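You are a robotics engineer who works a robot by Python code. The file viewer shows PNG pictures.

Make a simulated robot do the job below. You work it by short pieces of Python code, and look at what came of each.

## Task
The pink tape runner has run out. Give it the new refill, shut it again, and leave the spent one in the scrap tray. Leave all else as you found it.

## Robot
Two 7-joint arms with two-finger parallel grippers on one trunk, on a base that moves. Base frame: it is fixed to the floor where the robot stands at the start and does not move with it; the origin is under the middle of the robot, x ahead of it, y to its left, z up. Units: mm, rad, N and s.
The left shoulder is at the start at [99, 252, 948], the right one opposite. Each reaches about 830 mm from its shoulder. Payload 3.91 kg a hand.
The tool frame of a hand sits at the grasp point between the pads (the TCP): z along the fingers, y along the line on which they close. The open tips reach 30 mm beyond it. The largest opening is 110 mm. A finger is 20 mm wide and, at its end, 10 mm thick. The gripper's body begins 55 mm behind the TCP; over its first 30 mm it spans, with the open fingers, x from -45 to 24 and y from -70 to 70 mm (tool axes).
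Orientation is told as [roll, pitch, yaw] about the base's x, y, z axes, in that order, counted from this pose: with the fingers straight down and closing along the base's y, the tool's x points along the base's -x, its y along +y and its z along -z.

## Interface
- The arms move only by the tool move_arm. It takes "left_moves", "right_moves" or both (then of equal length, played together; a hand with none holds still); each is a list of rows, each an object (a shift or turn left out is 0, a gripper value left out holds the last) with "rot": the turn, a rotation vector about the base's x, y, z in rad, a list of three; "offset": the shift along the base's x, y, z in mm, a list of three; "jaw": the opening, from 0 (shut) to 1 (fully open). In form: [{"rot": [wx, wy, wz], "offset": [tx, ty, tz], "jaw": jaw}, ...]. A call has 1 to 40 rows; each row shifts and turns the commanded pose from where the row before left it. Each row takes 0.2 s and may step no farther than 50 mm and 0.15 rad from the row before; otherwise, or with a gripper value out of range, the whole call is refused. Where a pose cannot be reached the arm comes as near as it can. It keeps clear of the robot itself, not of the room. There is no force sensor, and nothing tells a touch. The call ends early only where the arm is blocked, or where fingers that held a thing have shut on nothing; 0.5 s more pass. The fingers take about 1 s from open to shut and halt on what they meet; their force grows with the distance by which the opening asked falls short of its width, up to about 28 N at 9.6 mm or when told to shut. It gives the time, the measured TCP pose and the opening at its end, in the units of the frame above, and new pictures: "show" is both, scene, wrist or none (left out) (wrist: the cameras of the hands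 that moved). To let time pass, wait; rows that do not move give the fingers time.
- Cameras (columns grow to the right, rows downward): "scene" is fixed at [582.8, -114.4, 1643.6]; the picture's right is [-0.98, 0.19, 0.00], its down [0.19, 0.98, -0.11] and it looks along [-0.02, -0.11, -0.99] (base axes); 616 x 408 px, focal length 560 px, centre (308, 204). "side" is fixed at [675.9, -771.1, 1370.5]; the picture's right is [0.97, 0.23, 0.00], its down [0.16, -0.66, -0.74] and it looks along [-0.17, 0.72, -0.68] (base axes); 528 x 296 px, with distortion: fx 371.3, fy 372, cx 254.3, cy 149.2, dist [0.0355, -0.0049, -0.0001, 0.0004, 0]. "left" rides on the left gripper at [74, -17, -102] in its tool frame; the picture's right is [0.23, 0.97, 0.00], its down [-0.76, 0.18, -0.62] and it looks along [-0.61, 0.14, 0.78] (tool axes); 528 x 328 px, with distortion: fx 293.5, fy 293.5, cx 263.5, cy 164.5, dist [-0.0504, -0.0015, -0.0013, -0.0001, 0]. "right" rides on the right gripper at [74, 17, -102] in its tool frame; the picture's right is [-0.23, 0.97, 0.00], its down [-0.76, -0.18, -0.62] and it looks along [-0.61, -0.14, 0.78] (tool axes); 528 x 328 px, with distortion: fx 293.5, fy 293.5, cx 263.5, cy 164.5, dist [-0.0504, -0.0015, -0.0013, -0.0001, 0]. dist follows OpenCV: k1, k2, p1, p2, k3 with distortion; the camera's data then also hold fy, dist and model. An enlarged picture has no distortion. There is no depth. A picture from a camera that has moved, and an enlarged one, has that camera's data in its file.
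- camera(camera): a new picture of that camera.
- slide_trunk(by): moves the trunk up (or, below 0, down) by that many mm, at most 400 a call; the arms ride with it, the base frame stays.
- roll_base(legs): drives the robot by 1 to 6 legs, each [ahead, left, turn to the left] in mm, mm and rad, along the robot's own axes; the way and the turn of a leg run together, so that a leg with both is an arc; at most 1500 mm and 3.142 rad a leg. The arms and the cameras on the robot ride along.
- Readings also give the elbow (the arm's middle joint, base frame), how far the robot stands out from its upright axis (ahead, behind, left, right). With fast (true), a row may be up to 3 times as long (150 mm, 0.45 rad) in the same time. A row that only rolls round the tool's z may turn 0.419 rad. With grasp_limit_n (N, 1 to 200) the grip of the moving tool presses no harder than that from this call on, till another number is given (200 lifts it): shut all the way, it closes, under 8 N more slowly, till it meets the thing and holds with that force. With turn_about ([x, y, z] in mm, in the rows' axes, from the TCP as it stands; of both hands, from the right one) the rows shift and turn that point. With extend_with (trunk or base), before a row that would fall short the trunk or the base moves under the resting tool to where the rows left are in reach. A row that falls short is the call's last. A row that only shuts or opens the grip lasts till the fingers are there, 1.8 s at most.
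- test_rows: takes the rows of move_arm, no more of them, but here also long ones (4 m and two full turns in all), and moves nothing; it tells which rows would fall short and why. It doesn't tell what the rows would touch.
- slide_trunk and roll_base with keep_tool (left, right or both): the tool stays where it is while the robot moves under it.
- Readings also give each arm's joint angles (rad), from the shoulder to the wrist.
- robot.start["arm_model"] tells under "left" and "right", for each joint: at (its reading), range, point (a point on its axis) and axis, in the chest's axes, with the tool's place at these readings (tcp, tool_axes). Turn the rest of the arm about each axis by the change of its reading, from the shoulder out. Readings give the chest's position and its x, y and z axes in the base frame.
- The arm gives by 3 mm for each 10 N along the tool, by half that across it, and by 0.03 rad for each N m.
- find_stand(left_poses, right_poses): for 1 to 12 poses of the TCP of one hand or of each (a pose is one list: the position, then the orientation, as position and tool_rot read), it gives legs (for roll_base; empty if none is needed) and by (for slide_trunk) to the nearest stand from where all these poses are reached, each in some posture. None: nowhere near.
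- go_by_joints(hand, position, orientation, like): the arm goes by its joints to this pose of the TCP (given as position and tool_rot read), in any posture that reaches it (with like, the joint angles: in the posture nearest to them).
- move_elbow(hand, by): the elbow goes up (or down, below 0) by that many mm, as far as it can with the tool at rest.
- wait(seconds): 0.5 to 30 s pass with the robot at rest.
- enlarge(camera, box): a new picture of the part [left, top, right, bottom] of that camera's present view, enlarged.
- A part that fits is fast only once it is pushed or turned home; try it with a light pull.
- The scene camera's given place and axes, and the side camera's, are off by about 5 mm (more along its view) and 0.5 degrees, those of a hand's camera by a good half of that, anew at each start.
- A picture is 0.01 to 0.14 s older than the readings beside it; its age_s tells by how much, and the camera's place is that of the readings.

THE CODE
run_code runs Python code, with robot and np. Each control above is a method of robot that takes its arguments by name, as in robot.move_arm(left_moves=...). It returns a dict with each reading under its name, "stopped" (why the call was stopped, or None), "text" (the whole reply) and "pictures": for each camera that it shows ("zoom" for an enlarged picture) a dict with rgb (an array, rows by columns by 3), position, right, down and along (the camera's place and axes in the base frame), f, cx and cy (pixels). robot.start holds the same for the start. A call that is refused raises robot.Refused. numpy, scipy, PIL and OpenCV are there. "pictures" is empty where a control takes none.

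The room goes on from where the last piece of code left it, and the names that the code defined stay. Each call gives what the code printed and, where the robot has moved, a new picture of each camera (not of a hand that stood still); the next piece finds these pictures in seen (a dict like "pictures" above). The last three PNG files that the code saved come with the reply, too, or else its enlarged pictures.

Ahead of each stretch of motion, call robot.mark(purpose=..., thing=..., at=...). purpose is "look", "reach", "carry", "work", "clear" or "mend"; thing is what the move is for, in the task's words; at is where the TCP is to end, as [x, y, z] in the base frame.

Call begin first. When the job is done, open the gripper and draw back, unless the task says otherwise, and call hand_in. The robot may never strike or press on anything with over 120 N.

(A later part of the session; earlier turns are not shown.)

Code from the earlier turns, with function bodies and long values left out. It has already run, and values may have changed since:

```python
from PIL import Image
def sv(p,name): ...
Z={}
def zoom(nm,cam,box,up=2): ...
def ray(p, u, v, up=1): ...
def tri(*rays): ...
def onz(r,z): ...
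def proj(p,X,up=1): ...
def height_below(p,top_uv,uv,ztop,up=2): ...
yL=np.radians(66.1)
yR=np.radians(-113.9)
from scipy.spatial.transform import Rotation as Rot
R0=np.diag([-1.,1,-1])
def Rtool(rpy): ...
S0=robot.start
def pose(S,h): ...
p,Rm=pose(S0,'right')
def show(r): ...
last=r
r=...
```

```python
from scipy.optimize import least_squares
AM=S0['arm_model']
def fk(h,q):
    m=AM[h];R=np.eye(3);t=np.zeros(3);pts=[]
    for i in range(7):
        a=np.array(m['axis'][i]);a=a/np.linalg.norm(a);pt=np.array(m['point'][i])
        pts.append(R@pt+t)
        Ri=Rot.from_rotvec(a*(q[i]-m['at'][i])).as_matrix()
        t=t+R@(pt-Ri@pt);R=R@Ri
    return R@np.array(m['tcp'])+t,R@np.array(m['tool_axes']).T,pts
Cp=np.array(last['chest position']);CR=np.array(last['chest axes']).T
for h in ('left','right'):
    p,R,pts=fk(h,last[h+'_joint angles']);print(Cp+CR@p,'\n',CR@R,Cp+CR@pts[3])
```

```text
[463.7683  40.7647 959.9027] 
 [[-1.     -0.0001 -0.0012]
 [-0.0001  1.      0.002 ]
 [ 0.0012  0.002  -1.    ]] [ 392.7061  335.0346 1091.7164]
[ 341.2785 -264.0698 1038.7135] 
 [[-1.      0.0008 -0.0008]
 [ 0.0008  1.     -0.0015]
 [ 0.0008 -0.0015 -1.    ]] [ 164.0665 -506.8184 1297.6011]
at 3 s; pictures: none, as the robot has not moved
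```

```python
def ik(h,P,R,q0,Cp,w=0.02):
    Pc=CR.T@(np.array(P)-Cp);Rc=CR.T@R
    def f(q):
        p,r,_=fk(h,q)
        return np.r_[(p-Pc)/100,Rot.from_matrix(r@Rc.T).as_rotvec()*2,w*(q-q0)]
    s=least_squares(f,q0);return s.x
def track(h,q,Cp,poses,n=8):
    p,R,_=fk(h,q);P=Cp+CR@p;yaw=0
    for (Pt,yt) in poses:
        for k in range(1,n+1):
            q=ik(h,P+(np.array(Pt)-P)*k/n,Rtool([0,0,yaw+(np.radians(yt)-yaw)*k/n]),q,Cp)
        P=np.array(Pt,float);yaw=np.radians(yt)
        print('  ',h,Pt,yt,np.round(q,2),np.round(Cp+CR@fk(h,q)[2][3]))
for b in [(240,-120),(220,-60),(225,0),(190,-100)]:
    print(b);C=Cp+[b[0],b[1],0]
    track('right',np.array(last['right_joint angles']),C,[([703,-62,828],-114),([730,-385,830],-105),([606,-363,825],-294),([703,-62,828],-114)])
    track('left',np.array(last['left_joint angles']),C,[([703,-62,830],66),([690,170,920],66)])
```

```text
(240, -120)
   right [703, -62, 828] -114 [-0.49  3.52  0.57  1.51 -0.49  0.67 -0.14] [ 579. -233. 1243.]
   right [730, -385, 830] -105 [-0.39  2.83  0.22  1.87 -0.8   0.52 -0.69] [ 579. -467. 1276.]
   right [606, -363, 825] -294 [-0.26  3.2   0.    2.33  0.78  0.06  1.25] [ 563. -352. 1320.]
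   right [703, -62, 828] -114 [-0.47  3.57  0.52  1.51 -0.37  0.64 -0.22] [ 571. -221. 1247.]
   left [703, -62, 830] 66 [ 1.79  0.4  -1.46  1.79 -1.84  1.62 -0.62] [ 614.  234. 1013.]
   left [690, 170, 920] 66 [ 1.89  1.06 -1.31  2.06 -1.62  1.69 -1.01] [ 496.  407. 1073.]
(220, -60)
   right [703, -62, 828] -114 [-0.5   3.38  0.53  1.59 -0.57  0.63 -0.19] [ 574. -218. 1251.]
   right [730, -385, 830] -105 [-0.42  2.67  0.21  1.76 -0.84  0.62 -0.82] [ 548. -456. 1259.]
   right [606, -363, 825] -294 [-0.27  3.1  -0.15  2.24  0.65  0.14  1.21] [ 546. -330. 1316.]
   right [703, -62, 828] -114 [-0.47  3.42  0.49  1.59 -0.47  0.61 -0.26] [ 568. -207. 1255.]
   left [703, -62, 830] 66 [ 1.81  0.21 -1.47  1.58 -1.84  1.61 -0.63] [ 609.  232. 1016.]
   left [690, 170, 920] 66 [ 1.9   0.87 -1.32  1.98 -1.64  1.72 -0.89] [ 524.  427. 1067.]
(225, 0)
   right [703, -62, 828] -114 [-0.46  3.25  0.48  1.74 -0.66  0.56 -0.2 ] [ 582. -201. 1266.]
   right [730, -385, 830] -105 [-0.4   2.53  0.18  1.72 -0.9   0.67 -0.93] [ 530. -440. 1248.]
   right [606, -363, 825] -294 [-0.27  2.97 -0.28  2.21  0.52  0.16  1.16] [ 545. -318. 1314.]
   right [703, -62, 828] -114 [-0.44  3.29  0.45  1.74 -0.58  0.54 -0.26] [ 578. -191. 1269.]
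   left [703, -62, 830] 66 [ 1.82  0.04 -1.49  1.43 -1.84  1.6  -0.61] [ 617.  234. 1018.]
   left [690, 170, 920] 66 [ 1.91  0.71 -1.33  1.97 -1.65  1.73 -0.75] [ 562.  447. 1063.]
(190, -100)
   right [703, -62, 828] -114 [-0.59  3.45  0.55  1.35 -0.53  0.77 -0.24] [ 550. -237. 1221.]
   right [730, -385, 830] -105 [-0.49  2.76  0.3   1.65 -0.78  0.67 -0.81] [ 538. -466. 1248.]
   right [606, -363, 825] -294 [-0.3   3.25 -0.1   2.15  0.69  0.23  1.32] [ 521. -320. 1309.]
   right [703, -62, 828] -114 [-0.56  3.49  0.49  1.35 -0.42  0.74 -0.3 ] [ 543. -225. 1226.]
   left [703, -62, 830] 66 [ 1.82  0.29 -1.46  1.55 -1.83  1.6  -0.75] [ 576.  219. 1020.]
   left [690, 170, 920] 66 [ 1.91  0.91 -1.32  1.86 -1.64  1.7  -1.06] [ 484.  397. 1071.]
at 3 s; pictures: none, as the robot has not moved
```

```python
def ik_e(h,P,R,q0,Cp,ez):
    Pc=CR.T@(np.array(P)-Cp);Rc=CR.T@R
    def f(q):
        p,r,pts=fk(h,q)
        return np.r_[(p-Pc)/100,Rot.from_matrix(r@Rc.T).as_rotvec()*2,((Cp+CR@pts[3])[2]-ez)/300,0.002*(q-q0)]
    s=least_squares(f,q0);return s.x
for b in [(240,-120),(220,-60),(190,-100)]:
  C=Cp+[b[0],b[1],0];print(b)
  for ez in (1200,1100,1000):
    q=np.array(last['right_joint angles']);p,R,pts=fk('right',q);P=C+CR@p;yaw=0;e0=1297
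    for Pt,yt in [([703,-62,828],-114),([606,-363,825],-294)]:
        for k in range(1,9):
            q=ik_e('right',P+(np.array(Pt)-P)*k/8,Rtool([0,0,yaw+(np.radians(yt)-yaw)*k/8]),q,C,e0+(ez-e0)*k/8)
        P=np.array(Pt,float);yaw=np.radians(yt);e0=ez
        print('  ',ez,Pt,np.round(q,2),np.round(C+CR@fk('right',q)[2][3]))
```

```text
(240, -120)
   1200 [703, -62, 828] [-0.69  3.3   0.86  1.51 -1.04  0.89  0.18] [ 620. -297. 1200.]
   1200 [606, -363, 825] [-0.55  2.34  0.63  2.33 -1.69  0.94  3.39] [ 534. -599. 1200.]
   1100 [703, -62, 828] [-1.04  3.11  1.3   1.51 -1.54  1.3   0.32] [ 643. -353. 1100.]
   1100 [606, -363, 825] [-1.02  2.11  1.2   2.33 -1.79  1.31  3.31] [ 506. -642. 1100.]
   1000 [703, -62, 828] [-1.38  3.09  1.71  1.5  -1.91  1.66  0.26] [ 627. -361. 1000.]
   1000 [606, -363, 825] [-1.66  2.11  1.93  2.33 -1.91  1.65  3.22] [ 476. -642. 1000.]
(220, -60)
   1200 [703, -62, 828] [-0.7   3.13  0.85  1.59 -1.13  0.9   0.14] [ 608. -293. 1200.]
   1200 [606, -363, 825] [-0.45  2.2   0.51  2.24 -1.63  0.93  3.12] [ 475. -572. 1200.]
   1100 [703, -62, 828] [-1.04  2.95  1.3   1.59 -1.56  1.3   0.24] [ 621. -348. 1100.]
   1100 [606, -363, 825] [-1.01  1.96  1.2   2.24 -1.76  1.31  3.07] [ 441. -610. 1100.]
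   1000 [703, -62, 828] [-1.39  2.93  1.73  1.59 -1.89  1.66  0.18] [ 604. -354. 1000.]
   1000 [606, -363, 825] [-1.85  2.    2.18  2.24 -1.9   1.65  2.98] [ 414. -604. 1000.]
(190, -100)
   1200 [703, -62, 828] [-0.68  3.32  0.73  1.35 -0.85  0.87 -0.06] [ 569. -272. 1200.]
   1200 [606, -363, 825] [-0.55  2.34  0.63  2.15 -1.56  0.92  3.17] [ 485. -578. 1200.]
   1100 [703, -62, 828] [-1.04  3.1   1.28  1.35 -1.49  1.29  0.14] [ 593. -338. 1100.]
   1100 [606, -363, 825] [-1.02  2.12  1.24  2.15 -1.73  1.31  3.14] [ 458. -620. 1100.]
   1000 [703, -62, 828] [-1.39  3.08  1.77  1.35 -1.94  1.66  0.09] [ 577. -343. 1000.]
   1000 [606, -363, 825] [-1.65  2.14  1.98  2.15 -1.89  1.65  3.06] [ 433. -618. 1000.]
at 3 s; pictures: none, as the robot has not moved
```

```python
qn=np.array([2.1,0.03,-1.84,1.51,-1.54,1.3,-2.82])
for b in [(240,-120),(250,-160),(250,-200),(270,-180)]:
  C=Cp+[b[0],b[1],0];print(b)
  for ez in (1100,1000):
    for Pt,yt,q7 in [([703,-62,828],66,-2.8),([703,-62,900],66,-2.8),([625,-330,960],55,-2.8),([730,-385,835],-60,-1),([606,-363,825],-114,0.2)]:
        q0=qn.copy();q0[6]=q7
        q=ik_e('right',Pt,Rtool([0,0,np.radians(yt)]),q0,C,ez+(Pt[2]-828)*0.7)
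        print('  ',ez,Pt,yt,np.round(q,2),np.round(C+CR@fk('right',q)[2][3]))
```

```text
(240, -120)
   1100 [703, -62, 828] 66 [ 2.1   0.03 -1.85  1.5  -1.54  1.3  -2.83] [ 643. -353. 1100.]
   1100 [703, -62, 900] 66 [ 2.25  0.05 -1.8   1.54 -1.4   1.36 -2.84] [ 640. -358. 1150.]
   1100 [625, -330, 960] 55 [ 2.53  0.91 -1.91  2.28 -1.35  1.41 -2.79] [ 519. -617. 1192.]
   1100 [730, -385, 835] -60 [ 2.13  0.9  -1.87  1.87 -1.62  1.31 -1.12] [ 539. -614. 1105.]
   1100 [606, -363, 825] -114 [ 2.11  1.03 -1.93  2.33 -1.8   1.32  0.17] [ 505. -643. 1098.]
   1000 [703, -62, 828] 66 [ 1.76  0.05 -1.43  1.5  -1.91  1.66 -2.88] [ 627. -361. 1000.]
   1000 [703, -62, 900] 66 [ 1.91  0.06 -1.41  1.54 -1.75  1.72 -2.84] [ 639. -361. 1050.]
   1000 [625, -330, 960] 55 [ 2.    0.92 -1.31  2.28 -1.48  1.75 -2.74] [ 534. -619. 1092.]
   1000 [730, -385, 835] -60 [ 1.6   0.88 -1.18  1.87 -1.86  1.66 -1.18] [ 521. -611. 1005.]
   1000 [606, -363, 825] -114 [ 1.46  1.03 -1.19  2.33 -1.91  1.66  0.07] [ 475. -642.  998.]
(250, -160)
   1100 [703, -62, 828] 66 [ 2.1  -0.09 -1.85  1.41 -1.51  1.29 -2.81] [ 648. -355. 1100.]
   1100 [703, -62, 900] 66 [ 2.25 -0.07 -1.8   1.45 -1.37  1.35 -2.82] [ 646. -359. 1150.]
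   1100 [625, -330, 960] 55 [ 2.47  0.79 -1.83  2.29 -1.35  1.41 -2.66] [ 558. -628. 1192.]
   1100 [730, -385, 835] -60 [ 2.13  0.82 -1.86  1.91 -1.63  1.31 -1.  ] [ 568. -635. 1105.]
   1100 [606, -363, 825] -114 [ 2.11  0.9  -1.93  2.35 -1.8   1.32  0.32] [ 549. -655. 1098.]
   1000 [703, -62, 828] 66 [ 1.76 -0.06 -1.44  1.41 -1.92  1.66 -2.86] [ 633. -362. 1000.]
   1000 [703, -62, 900] 66 [ 1.91 -0.06 -1.41  1.45 -1.77  1.72 -2.82] [ 645. -363. 1050.]
   1000 [625, -330, 960] 55 [ 2.01  0.79 -1.32  2.29 -1.48  1.75 -2.6 ] [ 573. -629. 1092.]
   1000 [730, -385, 835] -60 [ 1.64  0.81 -1.24  1.91 -1.86  1.66 -1.06] [ 549. -634. 1005.]
   1000 [606, -363, 825] -114 [ 1.57  0.92 -1.33  2.35 -1.91  1.66  0.22] [ 519. -658.  998.]
(250, -200)
   1100 [703, -62, 828] 66 [ 2.1  -0.22 -1.87  1.25 -1.46  1.29 -2.84] [ 638. -352. 1100.]
   1100 [703, -62, 900] 66 [ 2.26 -0.2  -1.82  1.29 -1.33  1.35 -2.85] [ 636. -357. 1150.]
   1100 [625, -330, 960] 55 [ 2.43  0.66 -1.78  2.24 -1.35  1.41 -2.56] [ 585. -633. 1192.]
   1100 [730, -385, 835] -60 [ 2.12  0.71 -1.86  1.89 -1.63  1.31 -0.91] [ 590. -648. 1105.]
   1100 [606, -363, 825] -114 [ 2.1   0.75 -1.92  2.31 -1.79  1.32  0.43] [ 581. -659. 1098.]
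   1000 [703, -62, 828] 66 [ 1.74 -0.19 -1.41  1.25 -1.96  1.67 -2.89] [ 623. -360. 1000.]
   1000 [703, -62, 900] 66 [ 1.9  -0.19 -1.39  1.29 -1.8   1.72 -2.85] [ 636. -361. 1050.]
   1000 [625, -330, 960] 55 [ 2.02  0.66 -1.34  2.24 -1.49  1.75 -2.51] [ 600. -632. 1092.]
   1000 [730, -385, 835] -60 [ 1.68  0.72 -1.3   1.89 -1.86  1.66 -0.97] [ 571. -649. 1005.]
   1000 [606, -363, 825] -114 [ 1.64  0.79 -1.41  2.31 -1.91  1.66  0.34] [ 553. -666.  998.]
(270, -180)
   1100 [703, -62, 828] 66 [ 2.1  -0.14 -1.85  1.41 -1.51  1.29 -2.75] [ 665. -357. 1100.]
   1100 [703, -62, 900] 66 [ 2.25 -0.12 -1.79  1.45 -1.38  1.35 -2.76] [ 662. -362. 1150.]
   1100 [625, -330, 960] 55 [ 2.45  0.74 -1.79  2.34 -1.35  1.41 -2.55] [ 590. -634. 1192.]
   1100 [730, -385, 835] -60 [ 2.13  0.8  -1.87  1.98 -1.65  1.32 -0.9 ] [ 593. -650. 1105.]
   1100 [606, -363, 825] -114 [ 2.11  0.83 -1.94  2.4  -1.83  1.32  0.44] [ 584. -659. 1098.]
   1000 [703, -62, 828] 66 [ 1.75 -0.11 -1.46  1.41 -1.92  1.66 -2.8 ] [ 650. -366. 1000.]
   1000 [703, -62, 900] 66 [ 1.91 -0.11 -1.42  1.45 -1.77  1.72 -2.76] [ 662. -365. 1050.]
   1000 [625, -330, 960] 55 [ 2.02  0.73 -1.33  2.34 -1.47  1.75 -2.49] [ 606. -633. 1092.]
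   1000 [730, -385, 835] -60 [ 1.65  0.8  -1.28  1.98 -1.86  1.66 -0.97] [ 573. -650. 1005.]
   1000 [606, -363, 825] -114 [ 1.61  0.87 -1.4   2.4  -1.93  1.66  0.34] [ 553. -666.  998.]
at 3 s; pictures: none, as the robot has not moved
```

```python
robot.mark(purpose='reach',thing='cover of the pink tape runner',at=[725,-100,960])
r=robot.roll_base(legs=[[260,-140,0]]);show(r);last=r
```

```text
time_s: 5.2
left_position: [726.2, -94.7, 959.2]
left_tool_rot: [0.0, -0.001, 0.008]
left_width: 109.8
left_joint angles: [2.033, 0.339, -1.365, 1.78, -1.583, 1.765, -1.707]
left_elbow: [652.3, 200.2, 1088.8]
right_position: [605.7, -399.9, 1039.7]
right_tool_rot: [0.0, 0.0, 0.008]
right_width: 110.4
right_joint angles: [0.175, 2.217, 0.644, 2.361, -0.988, 1.295, -2.117]
right_elbow: [432.0, -645.4, 1293.8]
trunk travel left (down, up): [-367.0, 148.0]
robot x, y, heading: [262.1, -137.6, 0.009]
stands out: [511.0, 302.0, 397.0, 583.0]
chest position: [313.0, -140.9, 1112.4]
chest axes: [[0.8692, 0.0078, -0.4943], [-0.0088, 1.0, 0.0002], [0.4943, 0.0041, 0.8693]]
at 5 s; pictures: scene, right, left, side
```

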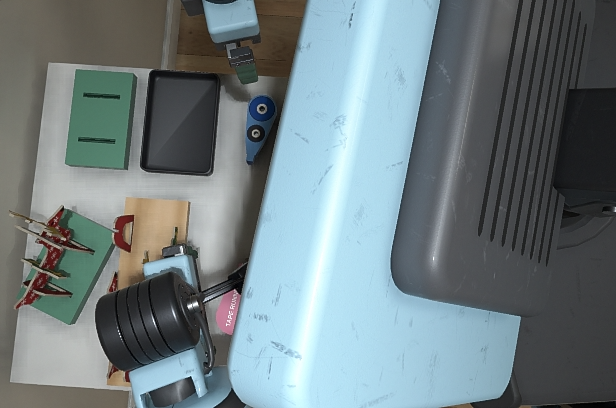

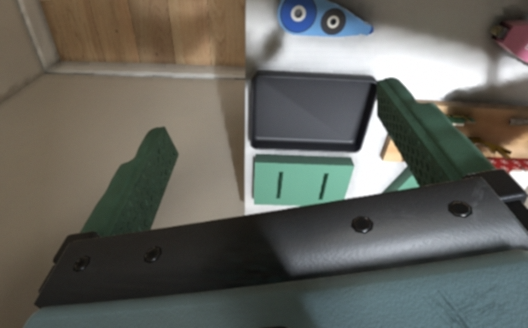

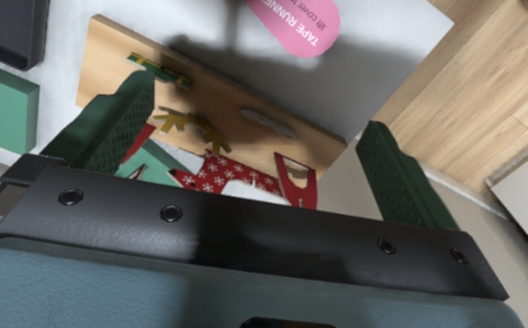

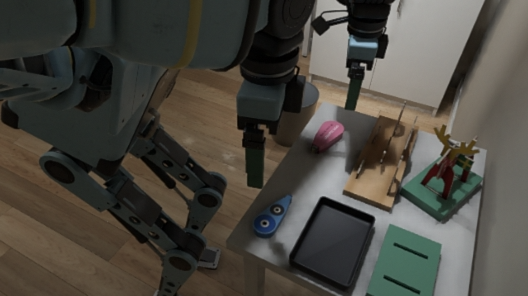

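```python
def zoom(nm,cam,box,up=2,gain=1.0):
    r=robot.enlarge(camera=cam,box=[int(b) for b in box])
    p=r['pictures']['zoom'];Z[nm]=p
    print(nm,cam,p['position'],p['f'],p['cx'],p['cy'])
    a=p['rgb']
    if gain!=1: a=np.clip(255*(a/255.)**(1/gain),0,255).astype(np.uint8)
    im=Image.fromarray(a); im=im.resize((im.width*up,im.height*up),Image.LANCZOS); im.save(nm+'.png')
    return p
for h in ('left','right'): print({k:v for k,v in seen[h].items() if k!='rgb'})
zoom('L1','left',[235,0,355,70]);zoom('R1','right',[265,0,385,60]);zoom('R1b','right',[468,0,528,65]);
```

```text
{'position': array([ 651.5, -113. , 1061.6]), 'right': array([-0.236 ,  0.9717,  0.0001]), 'down': array([0.7603, 0.1846, 0.6228]), 'along': array([ 0.6052,  0.147 , -0.7824]), 'f': 293.5, 'cx': 263.5, 'cy': 164.5, 'fy': 293.5, 'dist': array([-0.0504, -0.0015, -0.0013, -0.0001,  0.    ]), 'model': 'radial', 'age_s': 0.092}
{'position': array([ 532.2, -382.8, 1141.6]), 'right': array([0.2174, 0.9761, 0.0007]), 'down': array([ 0.7641, -0.1707,  0.6221]), 'along': array([ 0.6074, -0.1347, -0.783 ]), 'f': 293.5, 'cx': 263.5, 'cy': 164.5, 'fy': 293.5, 'dist': array([-0.0504, -0.0015, -0.0013, -0.0001,  0.    ]), 'model': 'radial', 'age_s': 0.096}
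L1 left [ 651.5 -113.  1061.6] 1267.0 124.7 731.1
R1 right [ 532.2 -382.8 1141.6] 1258.9 -6.5 750.7
R1b right [ 532.2 -382.8 1141.6] 1319.0 -759.0 789.3
at 5 s; pictures: L1.png, R1.png, R1b.png
```

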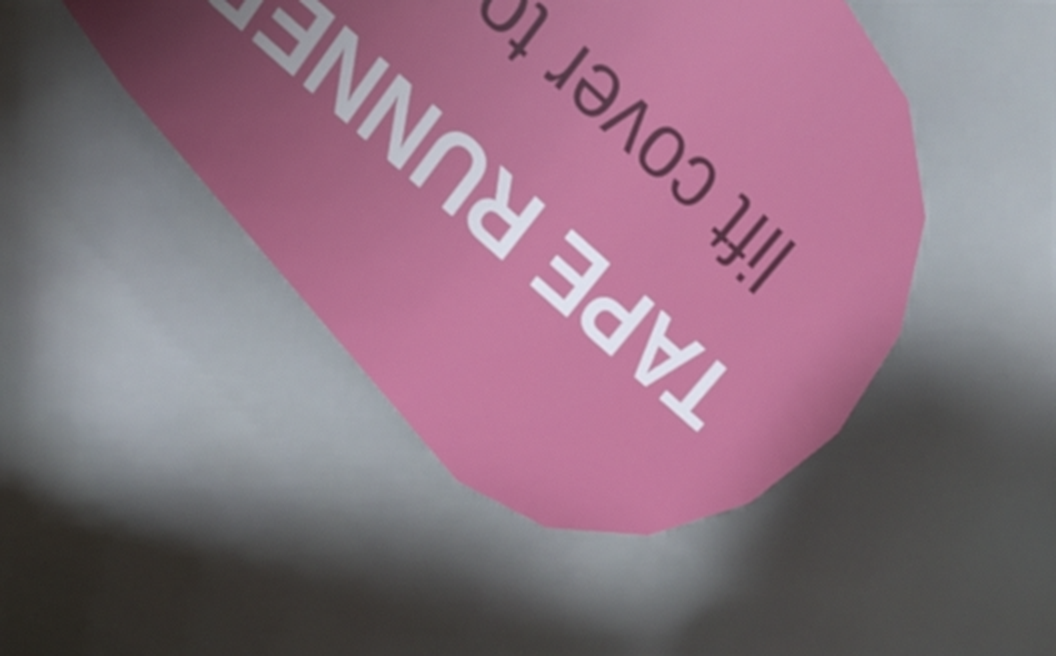

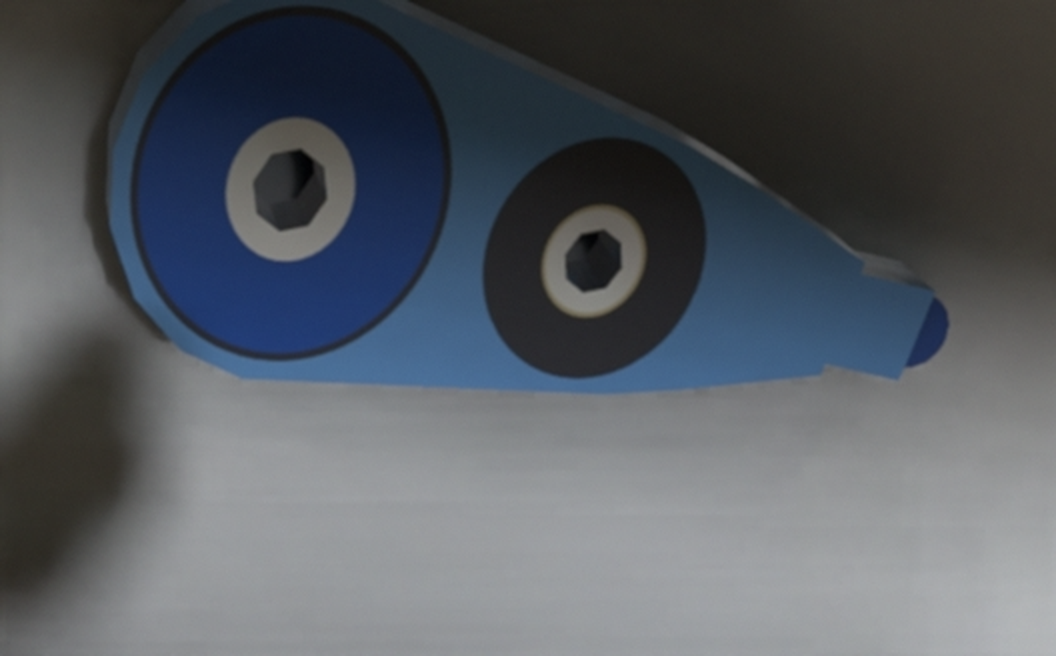

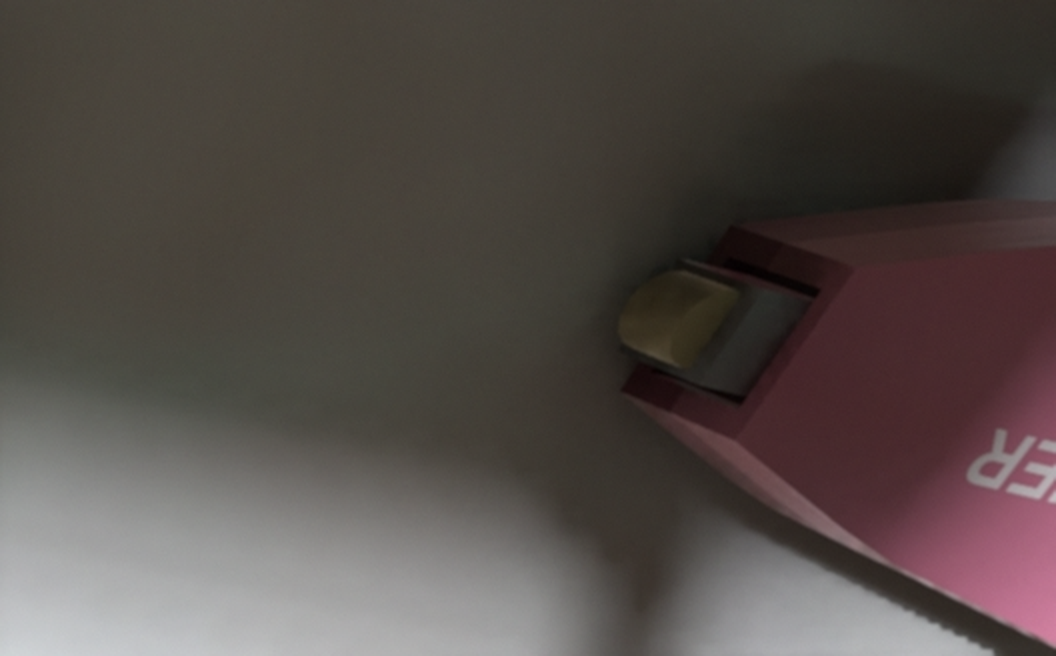

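```python
np.set_printoptions(precision=3,suppress=True)
V=np.array([onz(ray(Z['L1'],u,v,2),810) for u,v in [(907,98),(926,215),(902,333),(839,432),(749,503),(647,535),(546,526),(459,479)]]);print(V)
def circ(P):
    P=P[:,:2];A=np.c_[2*P,np.ones(len(P))];s=np.linalg.lstsq(A,(P**2).sum(1),rcond=None)[0];c=s[:2];return c,np.sqrt(s[2]+c@c)
print(circ(V))
print('big',tri(ray(Z['r'],420,466,2),ray(Z['R1'],290,190,2)),'small',tri(ray(Z['r'],637,497,2),ray(Z['R1'],593,261,2)))
print('nose',onz(ray(Z['R1b'],853,268,2),810),onz(ray(Z['R1b'],737,441,2),810))
# tool pose from the hand camera's place
CAMT={'left':np.array([74.,-17.3,-102.]),'right':np.array([74.,17.3,-102.])}
def camR_tool(h):
    s=1 if h=='left' else -1
    al=np.array([-0.6072,0.1403*s,0.7821]);al/=np.linalg.norm(al)
    rt=np.array([al[1],-al[0],0]);rt/=np.linalg.norm(rt)
    return np.c_[rt,np.cross(al,rt),al]
def toolpose(h,p=None):
    if p is None: p=robot.camera(camera=h)['pictures'][h]
    Rc=np.c_[p['right'],p['down'],p['along']];R=Rot.from_matrix(Rc@camR_tool(h).T).as_matrix()
    return p['position']-R@CAMT[h],R
def rpy(R): return Rot.from_matrix(R@R0.T).as_euler('xyz')
for h in ('left','right'):
    print(camR_tool(h).T)
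    for pp in (S0['pictures'][h],None):
        p,R=toolpose(h,pp);print(h,p,rpy(R)*1000)
def smooth_rows(dP,rv=(0,0,0),n=6,jaw=None):
    t=np.linspace(0,1,n+1);s=0.5*t+0.5*(3*t**2-2*t**3);ds=np.diff(s)
    rows=[]
    for d in ds:
        row={'offset':[float(x) for x in np.array(dP)*d],'rot':[float(x) for x in np.array(rv)*d]}
        if jaw is not None: row['jaw']=float(jaw)
        rows.append(row)
    return rows
p,R=toolpose('left')
rows=smooth_rows(np.array([702,-63,866])-p,[0,0,yL-0.008],10,jaw=0.65)
print(robot.test_rows(left_moves=rows)['text'])
```

```text
[[681.783 -45.573 810.   ]
 [690.284 -40.14  810.   ]
 [700.279 -38.291 810.   ]
 [710.066 -40.653 810.   ]
 [718.404 -46.663 810.   ]
 [723.681 -55.306 810.   ]
 [725.19  -65.218 810.   ]
 [722.884 -74.794 810.   ]]
(array([699.566, -64.035]), np.float64(25.65689167538265))
big (array([ 607.   , -359.75 ,  790.795]), [np.float64(0.43659735416905554), np.float64(0.4365973541691346)]) small (array([ 623.477, -323.218,  791.026]), [np.float64(0.3516422631075251), np.float64(0.3516422631075458)])
nose [ 660.699 -131.49   810.   ] [ 678.481 -138.818  810.   ]
[[ 0.225  0.974  0.   ]
 [-0.762  0.176 -0.623]
 [-0.607  0.14   0.782]]
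left [465.119  40.576 961.544] [ 0.374 -0.505  1.86 ]
left [725.251 -94.88  959.562] [-0.041  0.5   11.167]
[[-0.225  0.974  0.   ]
 [-0.762 -0.176 -0.623]
 [-0.607 -0.14   0.782]]
right [ 342.876 -263.568 1039.077] [ 1.041  0.064 -1.006]
right [ 606.213 -399.411 1039.495] [1.021 1.178 7.909]
every row is in reach
at 5 s; pictures: scene, side
```

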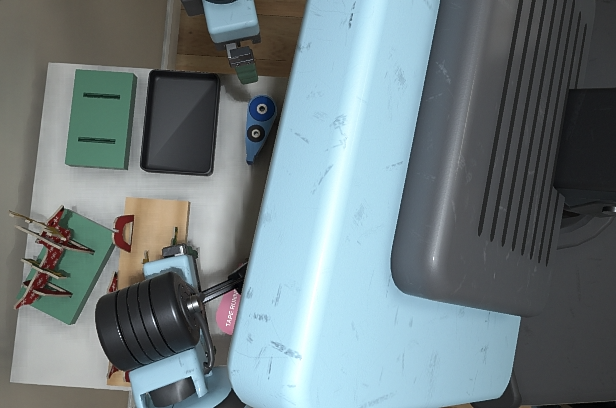

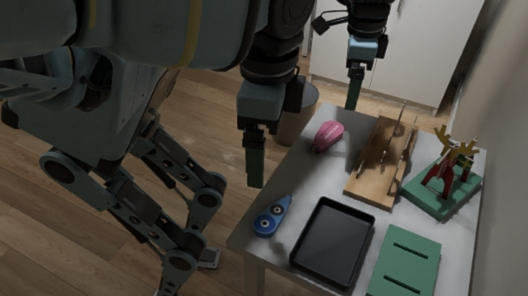

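```python
LOG=[]
CMD={'left':np.array([725.7,-94.8,959.5]),'right':None};CYAW={'left':0.009,'right':None}
def mv(h,rows,**kw):
    global last
    r=robot.move_arm(**{h+'_moves':rows},**kw);last=r
    CMD[h]=CMD[h]+sum(np.array(x.get('offset',[0,0,0]),float) for x in rows)
    CYAW[h]+=sum(x.get('rot',[0,0,0])[2] for x in rows)
    p,R=toolpose(h)
    LOG.append((h,CMD[h].copy(),CYAW[h],np.array(r[h+'_position']),np.array(r[h+'_tool_rot']),p,rpy(R),r[h+'_width']))
    print('stopped:',r['stopped'],'t',r['time_s']);print(' cmd',CMD[h],round(CYAW[h],4),'\n read',r[h+'_position'],r[h+'_tool_rot'],'w',r[h+'_width'],'\n cam',p,rpy(R),'\n q',r[h+'_joint angles'],'elbow',r[h+'_elbow'],'chest',r['chest position'])
    return r
T=np.array([702,-62,860.])
robot.mark(purpose='reach',thing='cover of the pink tape runner',at=T.tolist())
r=mv('left',smooth_rows(T-CMD['left'],[0,0,yL-CYAW['left']],10,jaw=0.65))
```

```text
stopped: None t 7.5
 cmd [702. -62. 860.] 1.1537 
 read [702.8, -63.0, 861.3] [0.005, -0.002, 1.158] w 72.1 
 cam [701.905 -60.935 860.253] [ 0.004 -0.003  1.162] 
 q [1.89, 0.464, -1.508, 1.92, -1.742, 1.609, -0.545] elbow [630.6, 236.1, 1043.8] chest [314.0, -140.3, 1112.5]
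at 7 s; pictures: scene, left, side
```

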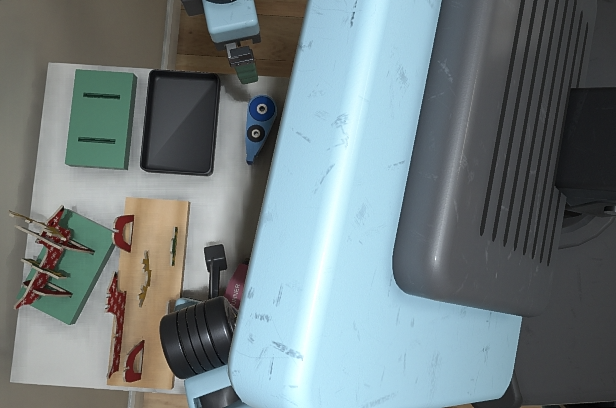

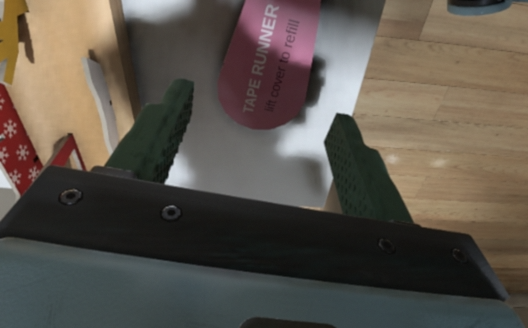

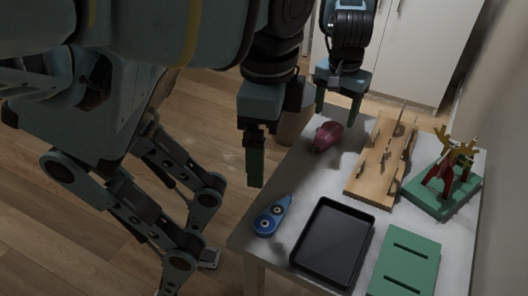

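```python
zoom('L2','left',[160,0,370,150],gain=1.4);zoom('S2','side',[295,95,375,160],gain=1.6);zoom('L2b','left',[210,60,330,135],gain=1.4);
```

```text
L2 left [ 688.6 -136.1  962. ] 627.6 260.5 359.3
S2 side [ 675.9 -771.1 1370.5] 1697.2 -103.7 246.8
L2b left [ 688.6 -136.1  962. ] 1271.9 235.3 456.2
at 7 s; pictures: L2.png, S2.png, L2b.png
```

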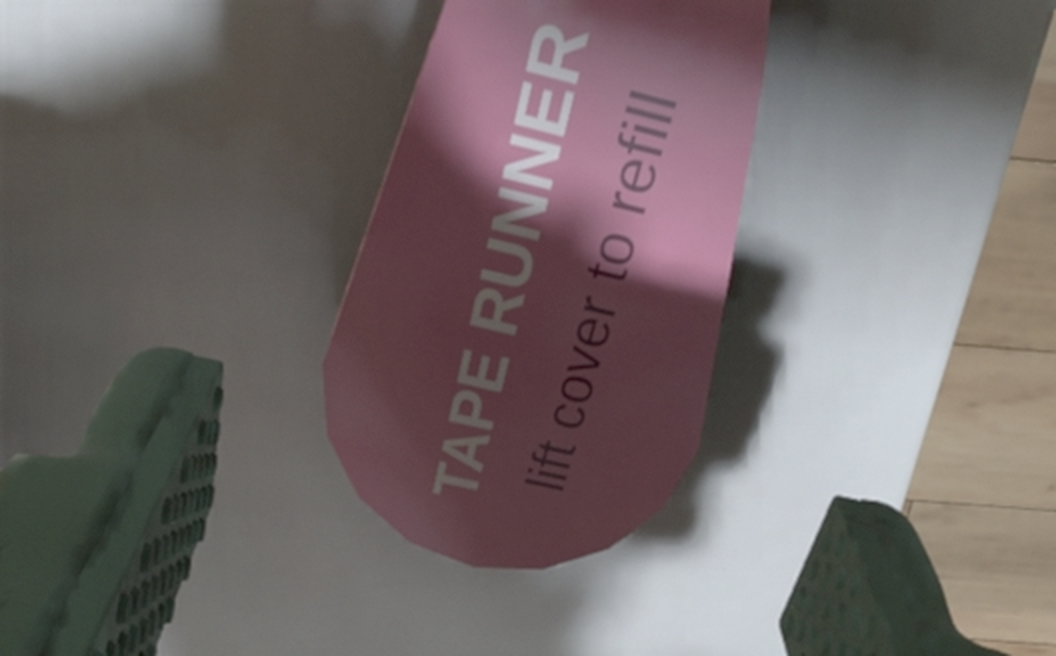

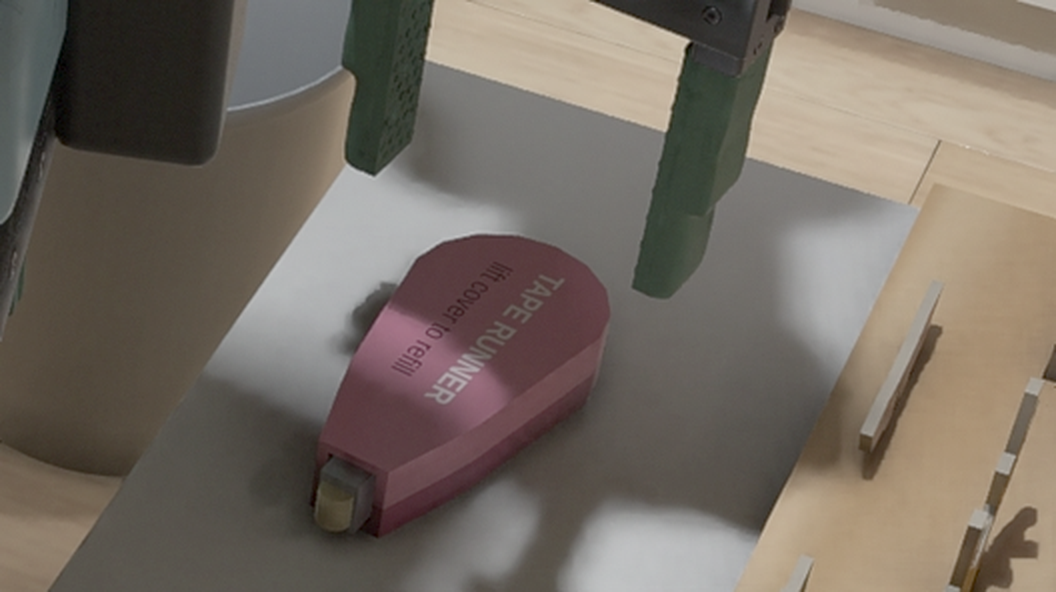

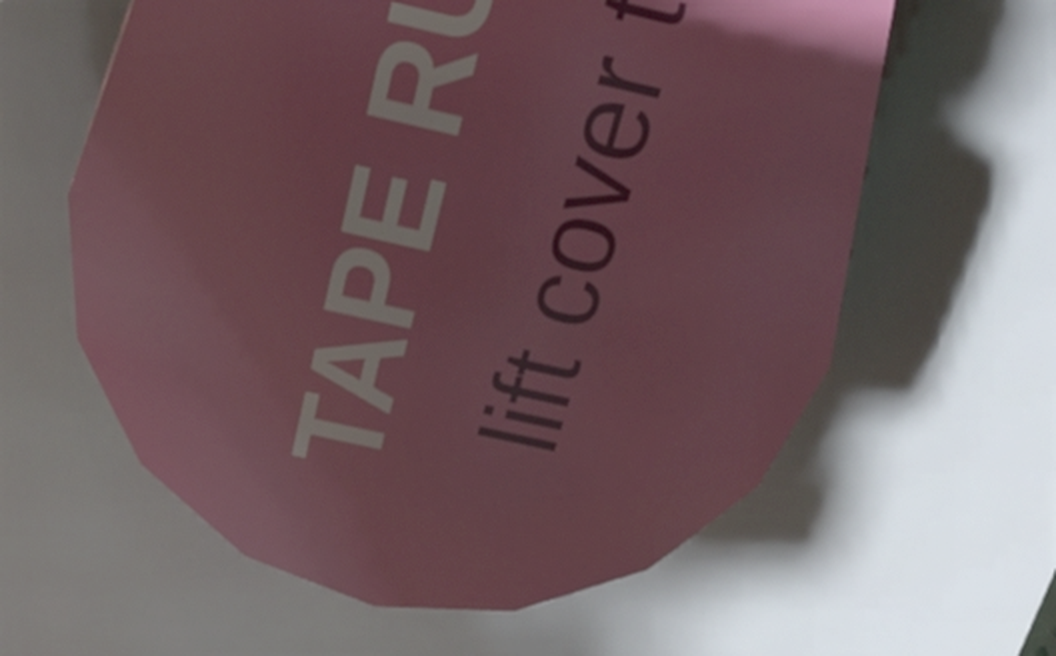

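```python
ST={}  # stations
def add_station(name,h,r,pic,w=None):
    p,R=toolpose(h,pic)
    ST[name]=dict(h=h,p1=np.array(r[h+'_position'],float),R1=Rtool(r[h+'_tool_rot']),p2=p,R2=R,w=r[h+'_width'] if w is None else w)
add_station('l0','left',S0,Z['m']);add_station('r0','right',S0,Z['p'])
rr={'left_position':[726.2,-94.7,959.2],'left_tool_rot':[0,-0.001,0.008],'left_width':109.8,'right_position':[605.7,-399.9,1039.7],'right_tool_rot':[0,0,0.008],'right_width':110.4}
add_station('l1','left',rr,Z['L1']);add_station('r1','right',rr,Z['R1']);add_station('l2','left',last,Z['L2'])
ST['l0']['w']=ST['r0']['w']=110
PIC={'a':'scene','b':'scene','f':'scene','g':'scene','i':'scene','k':'scene','d':'side','e':'side','h':'side','j':'side','o':'side','S2':'side',
 'm':'l0','n':'l0','p':'r0','q':'r0','r':'r0','L1':'l1','R1':'r1','R1b':'r1','L2':'l2','L2b':'l2'}
OBS=[]
def ob(pic,pt,u,v,s=2.0): OBS.append((pic,pt,u,v,s))
for i,uv in enumerate([None,None,(697,744),(636,768),(567,767),(507,740),(462,690),(441,628),(444,558)]):
    if uv: ob('f','v%d'%i,*uv)
for i,uv in enumerate([(907,98),(926,215),(902,333),(839,432),(749,503),(647,535),(546,526),(459,479)]): ob('L1','v%d'%(i+1),*uv)
for i,uv in enumerate([(830,368),(757,485),(648,568),(516,610),(374,605),(244,554),(140,461),(78,336),(69,193)]):
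    if i: ob('L2b','v%d'%i,*uv)
for pic,uv in dict(f=(533,686),d=(655,150),L1=(703,432),L2b=(291,456)).items(): ob(pic,'T',*uv)
for pic,(a,b) in dict(f=((667,105),(779,132)),j=((635,263),(409,156)),R1b=((737,441),(853,268))).items(): ob(pic,'n+',*a);ob(pic,'n-',*b)
for pic,(a,b) in dict(j=((604,474),(376,368)),R1b=((621,391),(733,224))).items(): ob(pic,'nb+',*a);ob(pic,'nb-',*b)
for pic,(a,b) in dict(k=((616,181),(551,445)),e=((439,374),(571,231)),r=((420,466),(637,497)),R1=((290,190),(593,261))).items(): ob(pic,'big',*a,1.2);ob(pic,'small',*b,1.2)
for pic,uv in dict(g=(1083,142),h=(112,311),r=(89,184)).items(): ob(pic,'tc',*uv,3)
for pic,st,sx,sy,u,v in [('m','l0',1,-1,763,132),('m','l0',-1,-1,764,305),('n','l0',1,1,316,82),('n','l0',-1,1,241,218),
  ('p','r0',1,-1,661,87),('p','r0',-1,-1,732,224),('q','r0',1,1,247,121),('q','r0',-1,1,247,284),
  ('o','r0',1,1,341,330),('o','r0',-1,1,391,337),('o','l0',1,1,883,195),('o','l0',-1,1,922,199),
  ('S2','l2',1,1,374,176),('S2','l2',-1,1,411,141),('S2','l2',1,-1,633,289),
  ('L2','l2',1,-1,223,362),('L2','l2',1,1,838,496),('L2','l2',-1,1,780,622)]:
    ob(pic,('pad',st,sx,sy),u,v,2.5)
PLANES={'cover':['v%d'%i for i in range(1,9)]+['T','n+','n-'],'ref':['big','small'],'tab':['tc','nb+','nb-']}
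FIX={c:(np.array(Z[k]['position']),Rot.from_matrix(np.c_[Z[k]['right'],Z[k]['down'],Z[k]['along']]).as_matrix()) for c,k in (('scene','a'),('side','d'))}
def bundle(verbose=True):
    global SOL
    names=sorted({o[1] for o in OBS if isinstance(o[1],str)})
    idx={};n=0
    for k,m in [('scene',6),('side',6),('left',6),('right',6),('pad',3)]+[(s,7) for s in ST]+[('P'+q,3) for q in names]:
        idx[k]=slice(n,n+m);n+=m
    x0=np.zeros(n)
    for q in names:
        rs=[ray(Z[o[0]],o[2],o[3],2) for o in OBS if o[1]==q]
        x0[idx['P'+q]]=tri(*rs)[0] if len(rs)>1 else onz(rs[0],795)
    def unpack(x):
        cams={};tools={}
        for c in FIX:
            d=x[idx[c]];p,R=FIX[c];cams[c]=(p+R@d[:3],R@Rot.from_rotvec(d[3:]/1000).as_matrix())
        mt={}
        for h in ('left','right'):
            d=x[idx[h]];R=camR_tool(h);mt[h]=(CAMT[h]+R@d[:3],R@Rot.from_rotvec(d[3:]/1000).as_matrix())
        for s,v in ST.items():
            d=x[idx[s]];p=v['p1']+d[:3];R=Rot.from_rotvec(d[3:6]/1000).as_matrix()@v['R1'];tools[s]=(p,R,v['w']+d[6])
            cams[s]=(p+R@mt[v['h']][0],R@mt[v['h']][1])
        return cams,tools,mt
    def f(x):
        cams,tools,mt=unpack(x);res=[];pd=x[idx['pad']]
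        for pic,pt,u,v,s in OBS:
            if isinstance(pt,str): X=x[idx['P'+pt]]
            else:
                p,R,w=tools[pt[1]];X=p+R@np.array([pt[2]*(9.5+pd[0]),pt[3]*(w/2+pd[1]),30+pd[2]])
            c,R=cams[PIC[pic]];d=R.T@(X-c);z=Z[pic]
            res+=[((z['cx']+z['f']*d[0]/d[2]+.5)*2-.5-u)/s,((z['cy']+z['f']*d[1]/d[2]+.5)*2-.5-v)/s]
        for c in FIX: res+=list(x[idx[c]]/[5,5,10,9,9,9])
        for h in ('left','right'): res+=list(x[idx[h]]/[3,3,5,5,5,5])
        res+=list(pd/[1,.4,.4])
        for s,v in ST.items():
            p,R,w=tools[s];res+=list(x[idx[s]]/[.8,.8,.8,1,1,1,.4])+list((p-v['p2'])/.8)+list(Rot.from_matrix(R@v['R2'].T).as_rotvec()*1000)
        for k,l in PLANES.items():
            zz=np.array([x[idx['P'+q]][2] for q in l]);res+=list((zz-zz.mean())/(0.5 if k=='tab' else 0.05))
        return np.array(res)
    s=least_squares(f,x0,loss='soft_l1',f_scale=2);x=s.x;cov=np.linalg.inv(s.jac.T@s.jac);sd=np.sqrt(np.diag(cov))
    cams,tools,mt=unpack(x)
    SOL=dict(cams=cams,tools=tools,mt=mt,pts={q:x[idx['P'+q]] for q in names})
    if verbose:
        print('cost',s.cost,len(s.fun),n)
        for k in idx: print(k,x[idx[k]],sd[idx[k]][:3])
        for i,o in enumerate(OBS):
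            if np.hypot(*s.fun[2*i:2*i+2])>2: print('big residual',o,s.fun[2*i:2*i+2])
bundle()
Pp=SOL['pts'];c,Rr=circ(np.array([Pp['v%d'%i] for i in range(1,9)]));n=(Pp['n+']+Pp['n-'])/2;print(c,Rr,np.degrees(np.arctan2(*(c-n[:2])[::-1])),np.linalg.norm(c-n[:2]))
print(SOL['tools']['l2'][0],rpy(SOL['tools']['l2'][1]))
```

```text
cost 32.83994859712158 240 110
scene [ 0.268  1.59  -1.289  0.134  2.441  8.612] [4.14  3.935 1.879]
side [ 1.915  1.323 -0.424 -5.235  3.819 -1.054] [2.146 2.607 1.879]
left [-0.096  3.158 -1.692 -2.018  1.826 -1.427] [0.687 0.648 0.901]
right [-2.096  0.22  -3.858 -0.45  -7.21   2.131] [0.387 0.479 0.9  ]
pad [-0.002  0.643  0.054] [0.106 0.265 0.397]
l0 [-0.261  0.102  0.98  -0.308 -0.752  0.933  0.109] [0.516 0.556 0.628]
r0 [ 0.459 -0.736 -0.41   0.45   0.408  0.011 -0.062] [0.522 0.514 0.547]
l1 [-0.789  0.052  0.188 -0.012  0.823  1.752  0.   ] [0.494 0.477 0.518]
r1 [ 0.009  0.322 -0.385  0.393  0.733  0.043 -0.   ] [0.477 0.456 0.538]
l2 [-0.     0.835 -0.343  0.035 -0.734  1.672  0.212] [0.456 0.519 0.506]
PT [717.989 -49.976 802.125] [0.521 0.629 0.991]
Pbig [ 603.296 -364.107  795.535] [0.634 0.515 1.161]
Pn+ [ 680.858 -136.252  802.125] [0.524 0.588 0.99 ]
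Pn- [ 662.782 -128.338  802.129] [0.496 0.595 0.99 ]
Pnb+ [ 681.259 -135.704  779.226] [0.552 0.801 1.149]
Pnb- [ 662.63  -127.68   779.252] [0.527 0.816 1.144]
Psmall [ 619.954 -327.77   795.535] [0.611 0.493 1.159]
Ptc [ 539.492 -406.481  779.158] [0.808 0.736 1.194]
Pv1 [685.203 -41.62  802.129] [0.504 0.645 0.991]
Pv2 [694.022 -36.031 802.126] [0.505 0.659 0.991]
Pv3 [704.358 -34.184 802.126] [0.514 0.667 0.991]
Pv4 [714.762 -36.585 802.125] [0.524 0.663 0.991]
Pv5 [723.392 -42.74  802.126] [0.535 0.647 0.991]
Pv6 [728.938 -51.721 802.128] [0.542 0.626 0.991]
Pv7 [730.576 -62.025 802.128] [0.541 0.603 0.991]
Pv8 [728.23  -72.231 802.129] [0.535 0.582 0.991]
big residual ('f', 'n+', 667, 105, 2.0) [-3.116  0.494]
[703.734 -61.093] 26.887448743342954 65.85707167767237 78.02719105621036
[702.8   -62.165 860.957] [ 0.004 -0.002  1.16 ]
at 7 s; pictures: none, as the robot has not moved
```

```python
T=np.array([702.3,-62.8,822.0])
robot.mark(purpose='reach',thing='cover of the pink tape runner',at=T.tolist())
r=mv('left',smooth_rows(T-CMD['left'],[0,0,-0.007],5,jaw=0.56))
zoom('L3','left',[170,10,360,170],gain=1.5);zoom('S3','side',[302,112,358,160],gain=1.7);zoom('L3b','left',[190,65,350,160],gain=1.5);
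add_station('l3','left',last,Z['L3'])
```

```text
stopped: None t 8.7
 cmd [702.3 -62.8 822. ] 1.1467 
 read [704.6, -63.9, 821.3] [0.005, -0.002, 1.15] w 62.0 
 cam [702.608 -62.503 822.324] [ 0.003 -0.004  1.152] 
 q [1.831, 0.457, -1.552, 1.89, -1.817, 1.557, -0.567] elbow [630.8, 232.5, 1026.9] chest [314.0, -140.3, 1112.5]
L3 left [ 688.4 -137.6  924. ] 591.7 260.8 317.0
S3 side [ 675.9 -771.1 1370.5] 2297.8 -203.3 229.5
L3b left [ 688.4 -137.6  924. ] 959.5 242.3 335.5
at 9 s; pictures: scene, left, side, L3.png, S3.png, L3b.png
```

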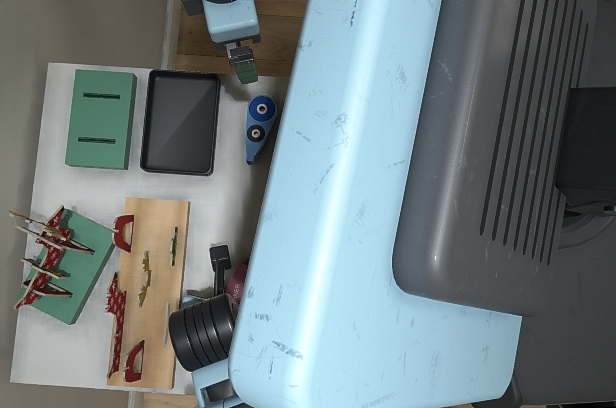

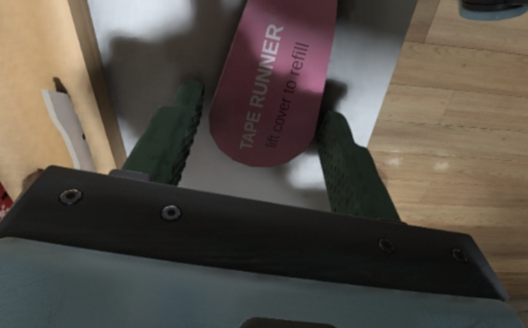

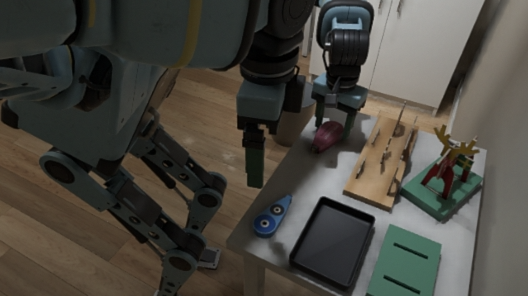

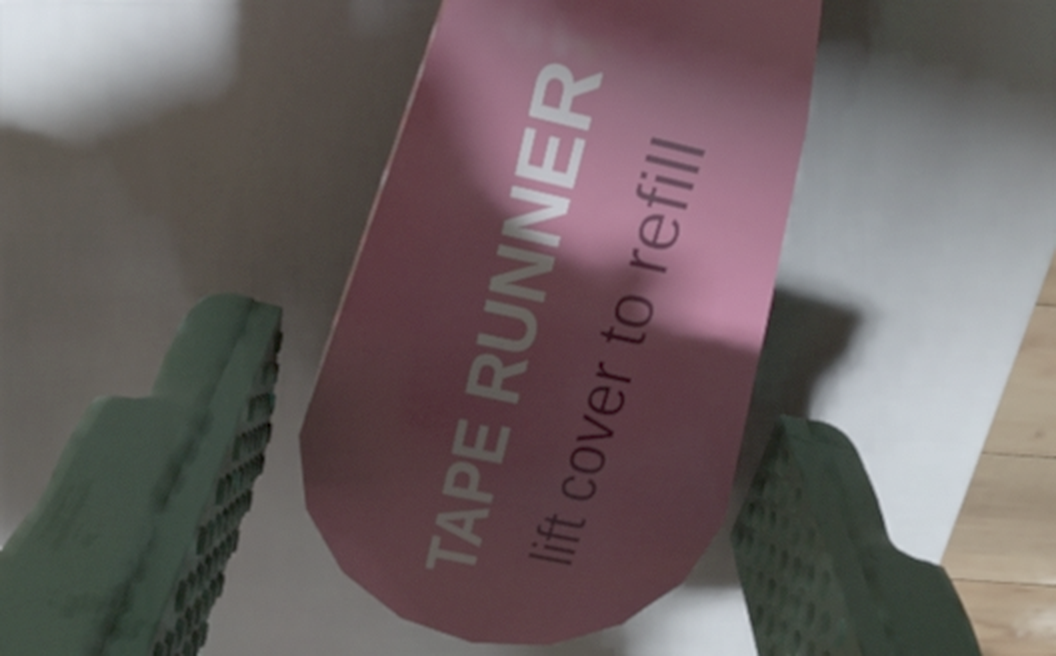

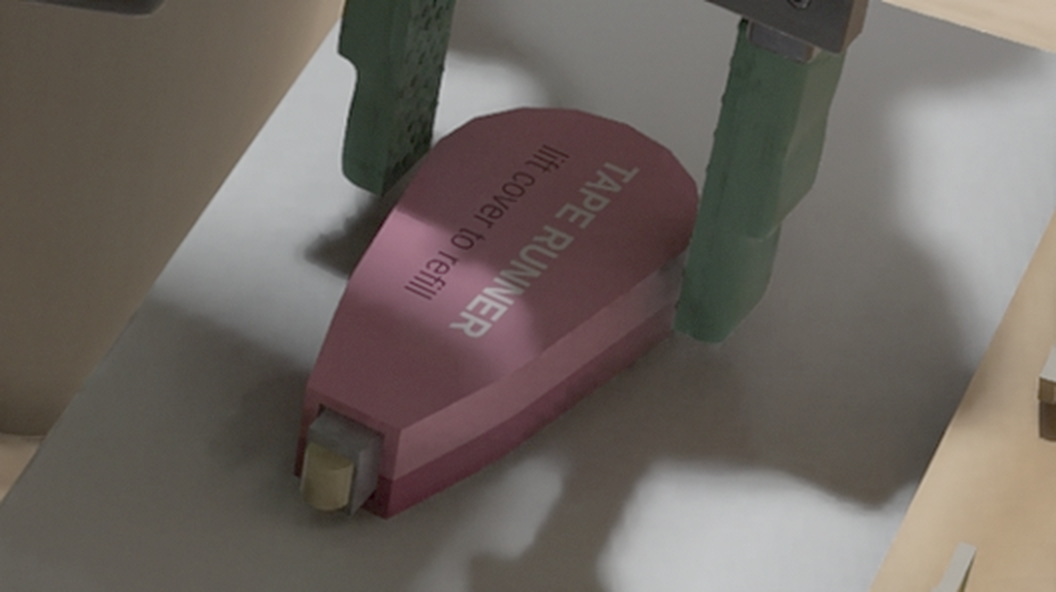

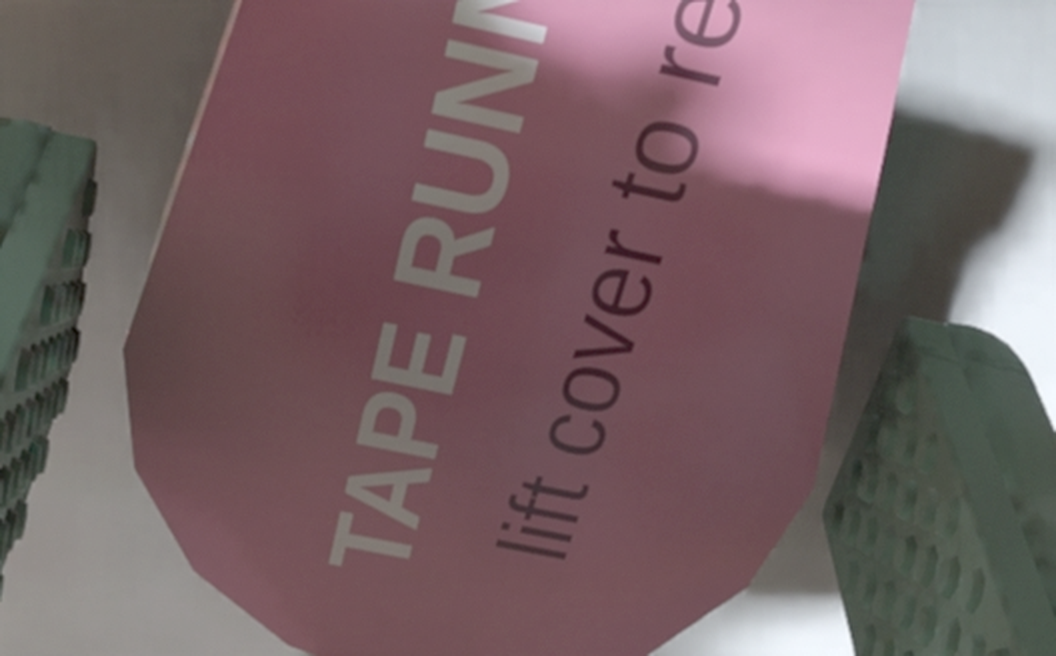

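```python
PIC.update(L3='l3',L3b='l3',S3='side')
for pt,uv in dict(v8=(124,349),v7=(135,467),v6=(193,569),v1=(750,585),T=(329,564)).items(): ob('L3b',pt,*uv)
ob('L3b',('pad','l3',1,-1),96,143,2.5);ob('L3b',('pad','l3',1,1),908,317,2.5);ob('L3b',('pad','l3',-1,1),823,516,2.5)
ob('S3',('pad','l3',1,1),381,196,2.5);ob('S3',('pad','l3',1,-1),674,329,2.5)
bundle(False)
def rel(st):
    p,R,w=SOL['tools'][st];Pp=SOL['pts']
    c,Rr=circ(np.array([Pp['v%d'%i] for i in range(1,9)]));n=(Pp['n+']+Pp['n-'])/2
    print('tool',p,rpy(R),'centre',c,n[2],Rr,'in tool',R.T@(np.r_[c,n[2]]-p),R.T@(n-p))
rel('l3')
def cal(nm,key=None):
    z=dict(Z[nm]);c,R=SOL['cams'][key or PIC[nm]];z.update(position=c,right=R[:,0],down=R[:,1],along=R[:,2]);return z
zt=SOL['pts']['n+'][2]
print('seam',height_below(cal('j'),(635,263),(617,383),zt),'floor',height_below(cal('j'),(635,263),(608,445),zt),'bottom',height_below(cal('j'),(635,263),(604,474),zt))
```

```text
tool [703.177 -62.69  822.139] [ 0.004 -0.003  1.151] centre [703.86  -61.427] 802.0447343177011 26.901616624675142 in tool [-1.374 -0.189 20.097] [76.658  0.015 19.873]
seam (np.float64(12.525175550577615), [np.float64(0.07348322098693336), np.float64(0.07348322098685925)]) floor (np.float64(19.09146512975292), [np.float64(0.12332514778362078), np.float64(0.12332514778385087)]) bottom (np.float64(22.18295255768055), [np.float64(0.15472769356575564), np.float64(0.15472769356590724)])
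at 9 s; pictures: none, as the robot has not moved
```

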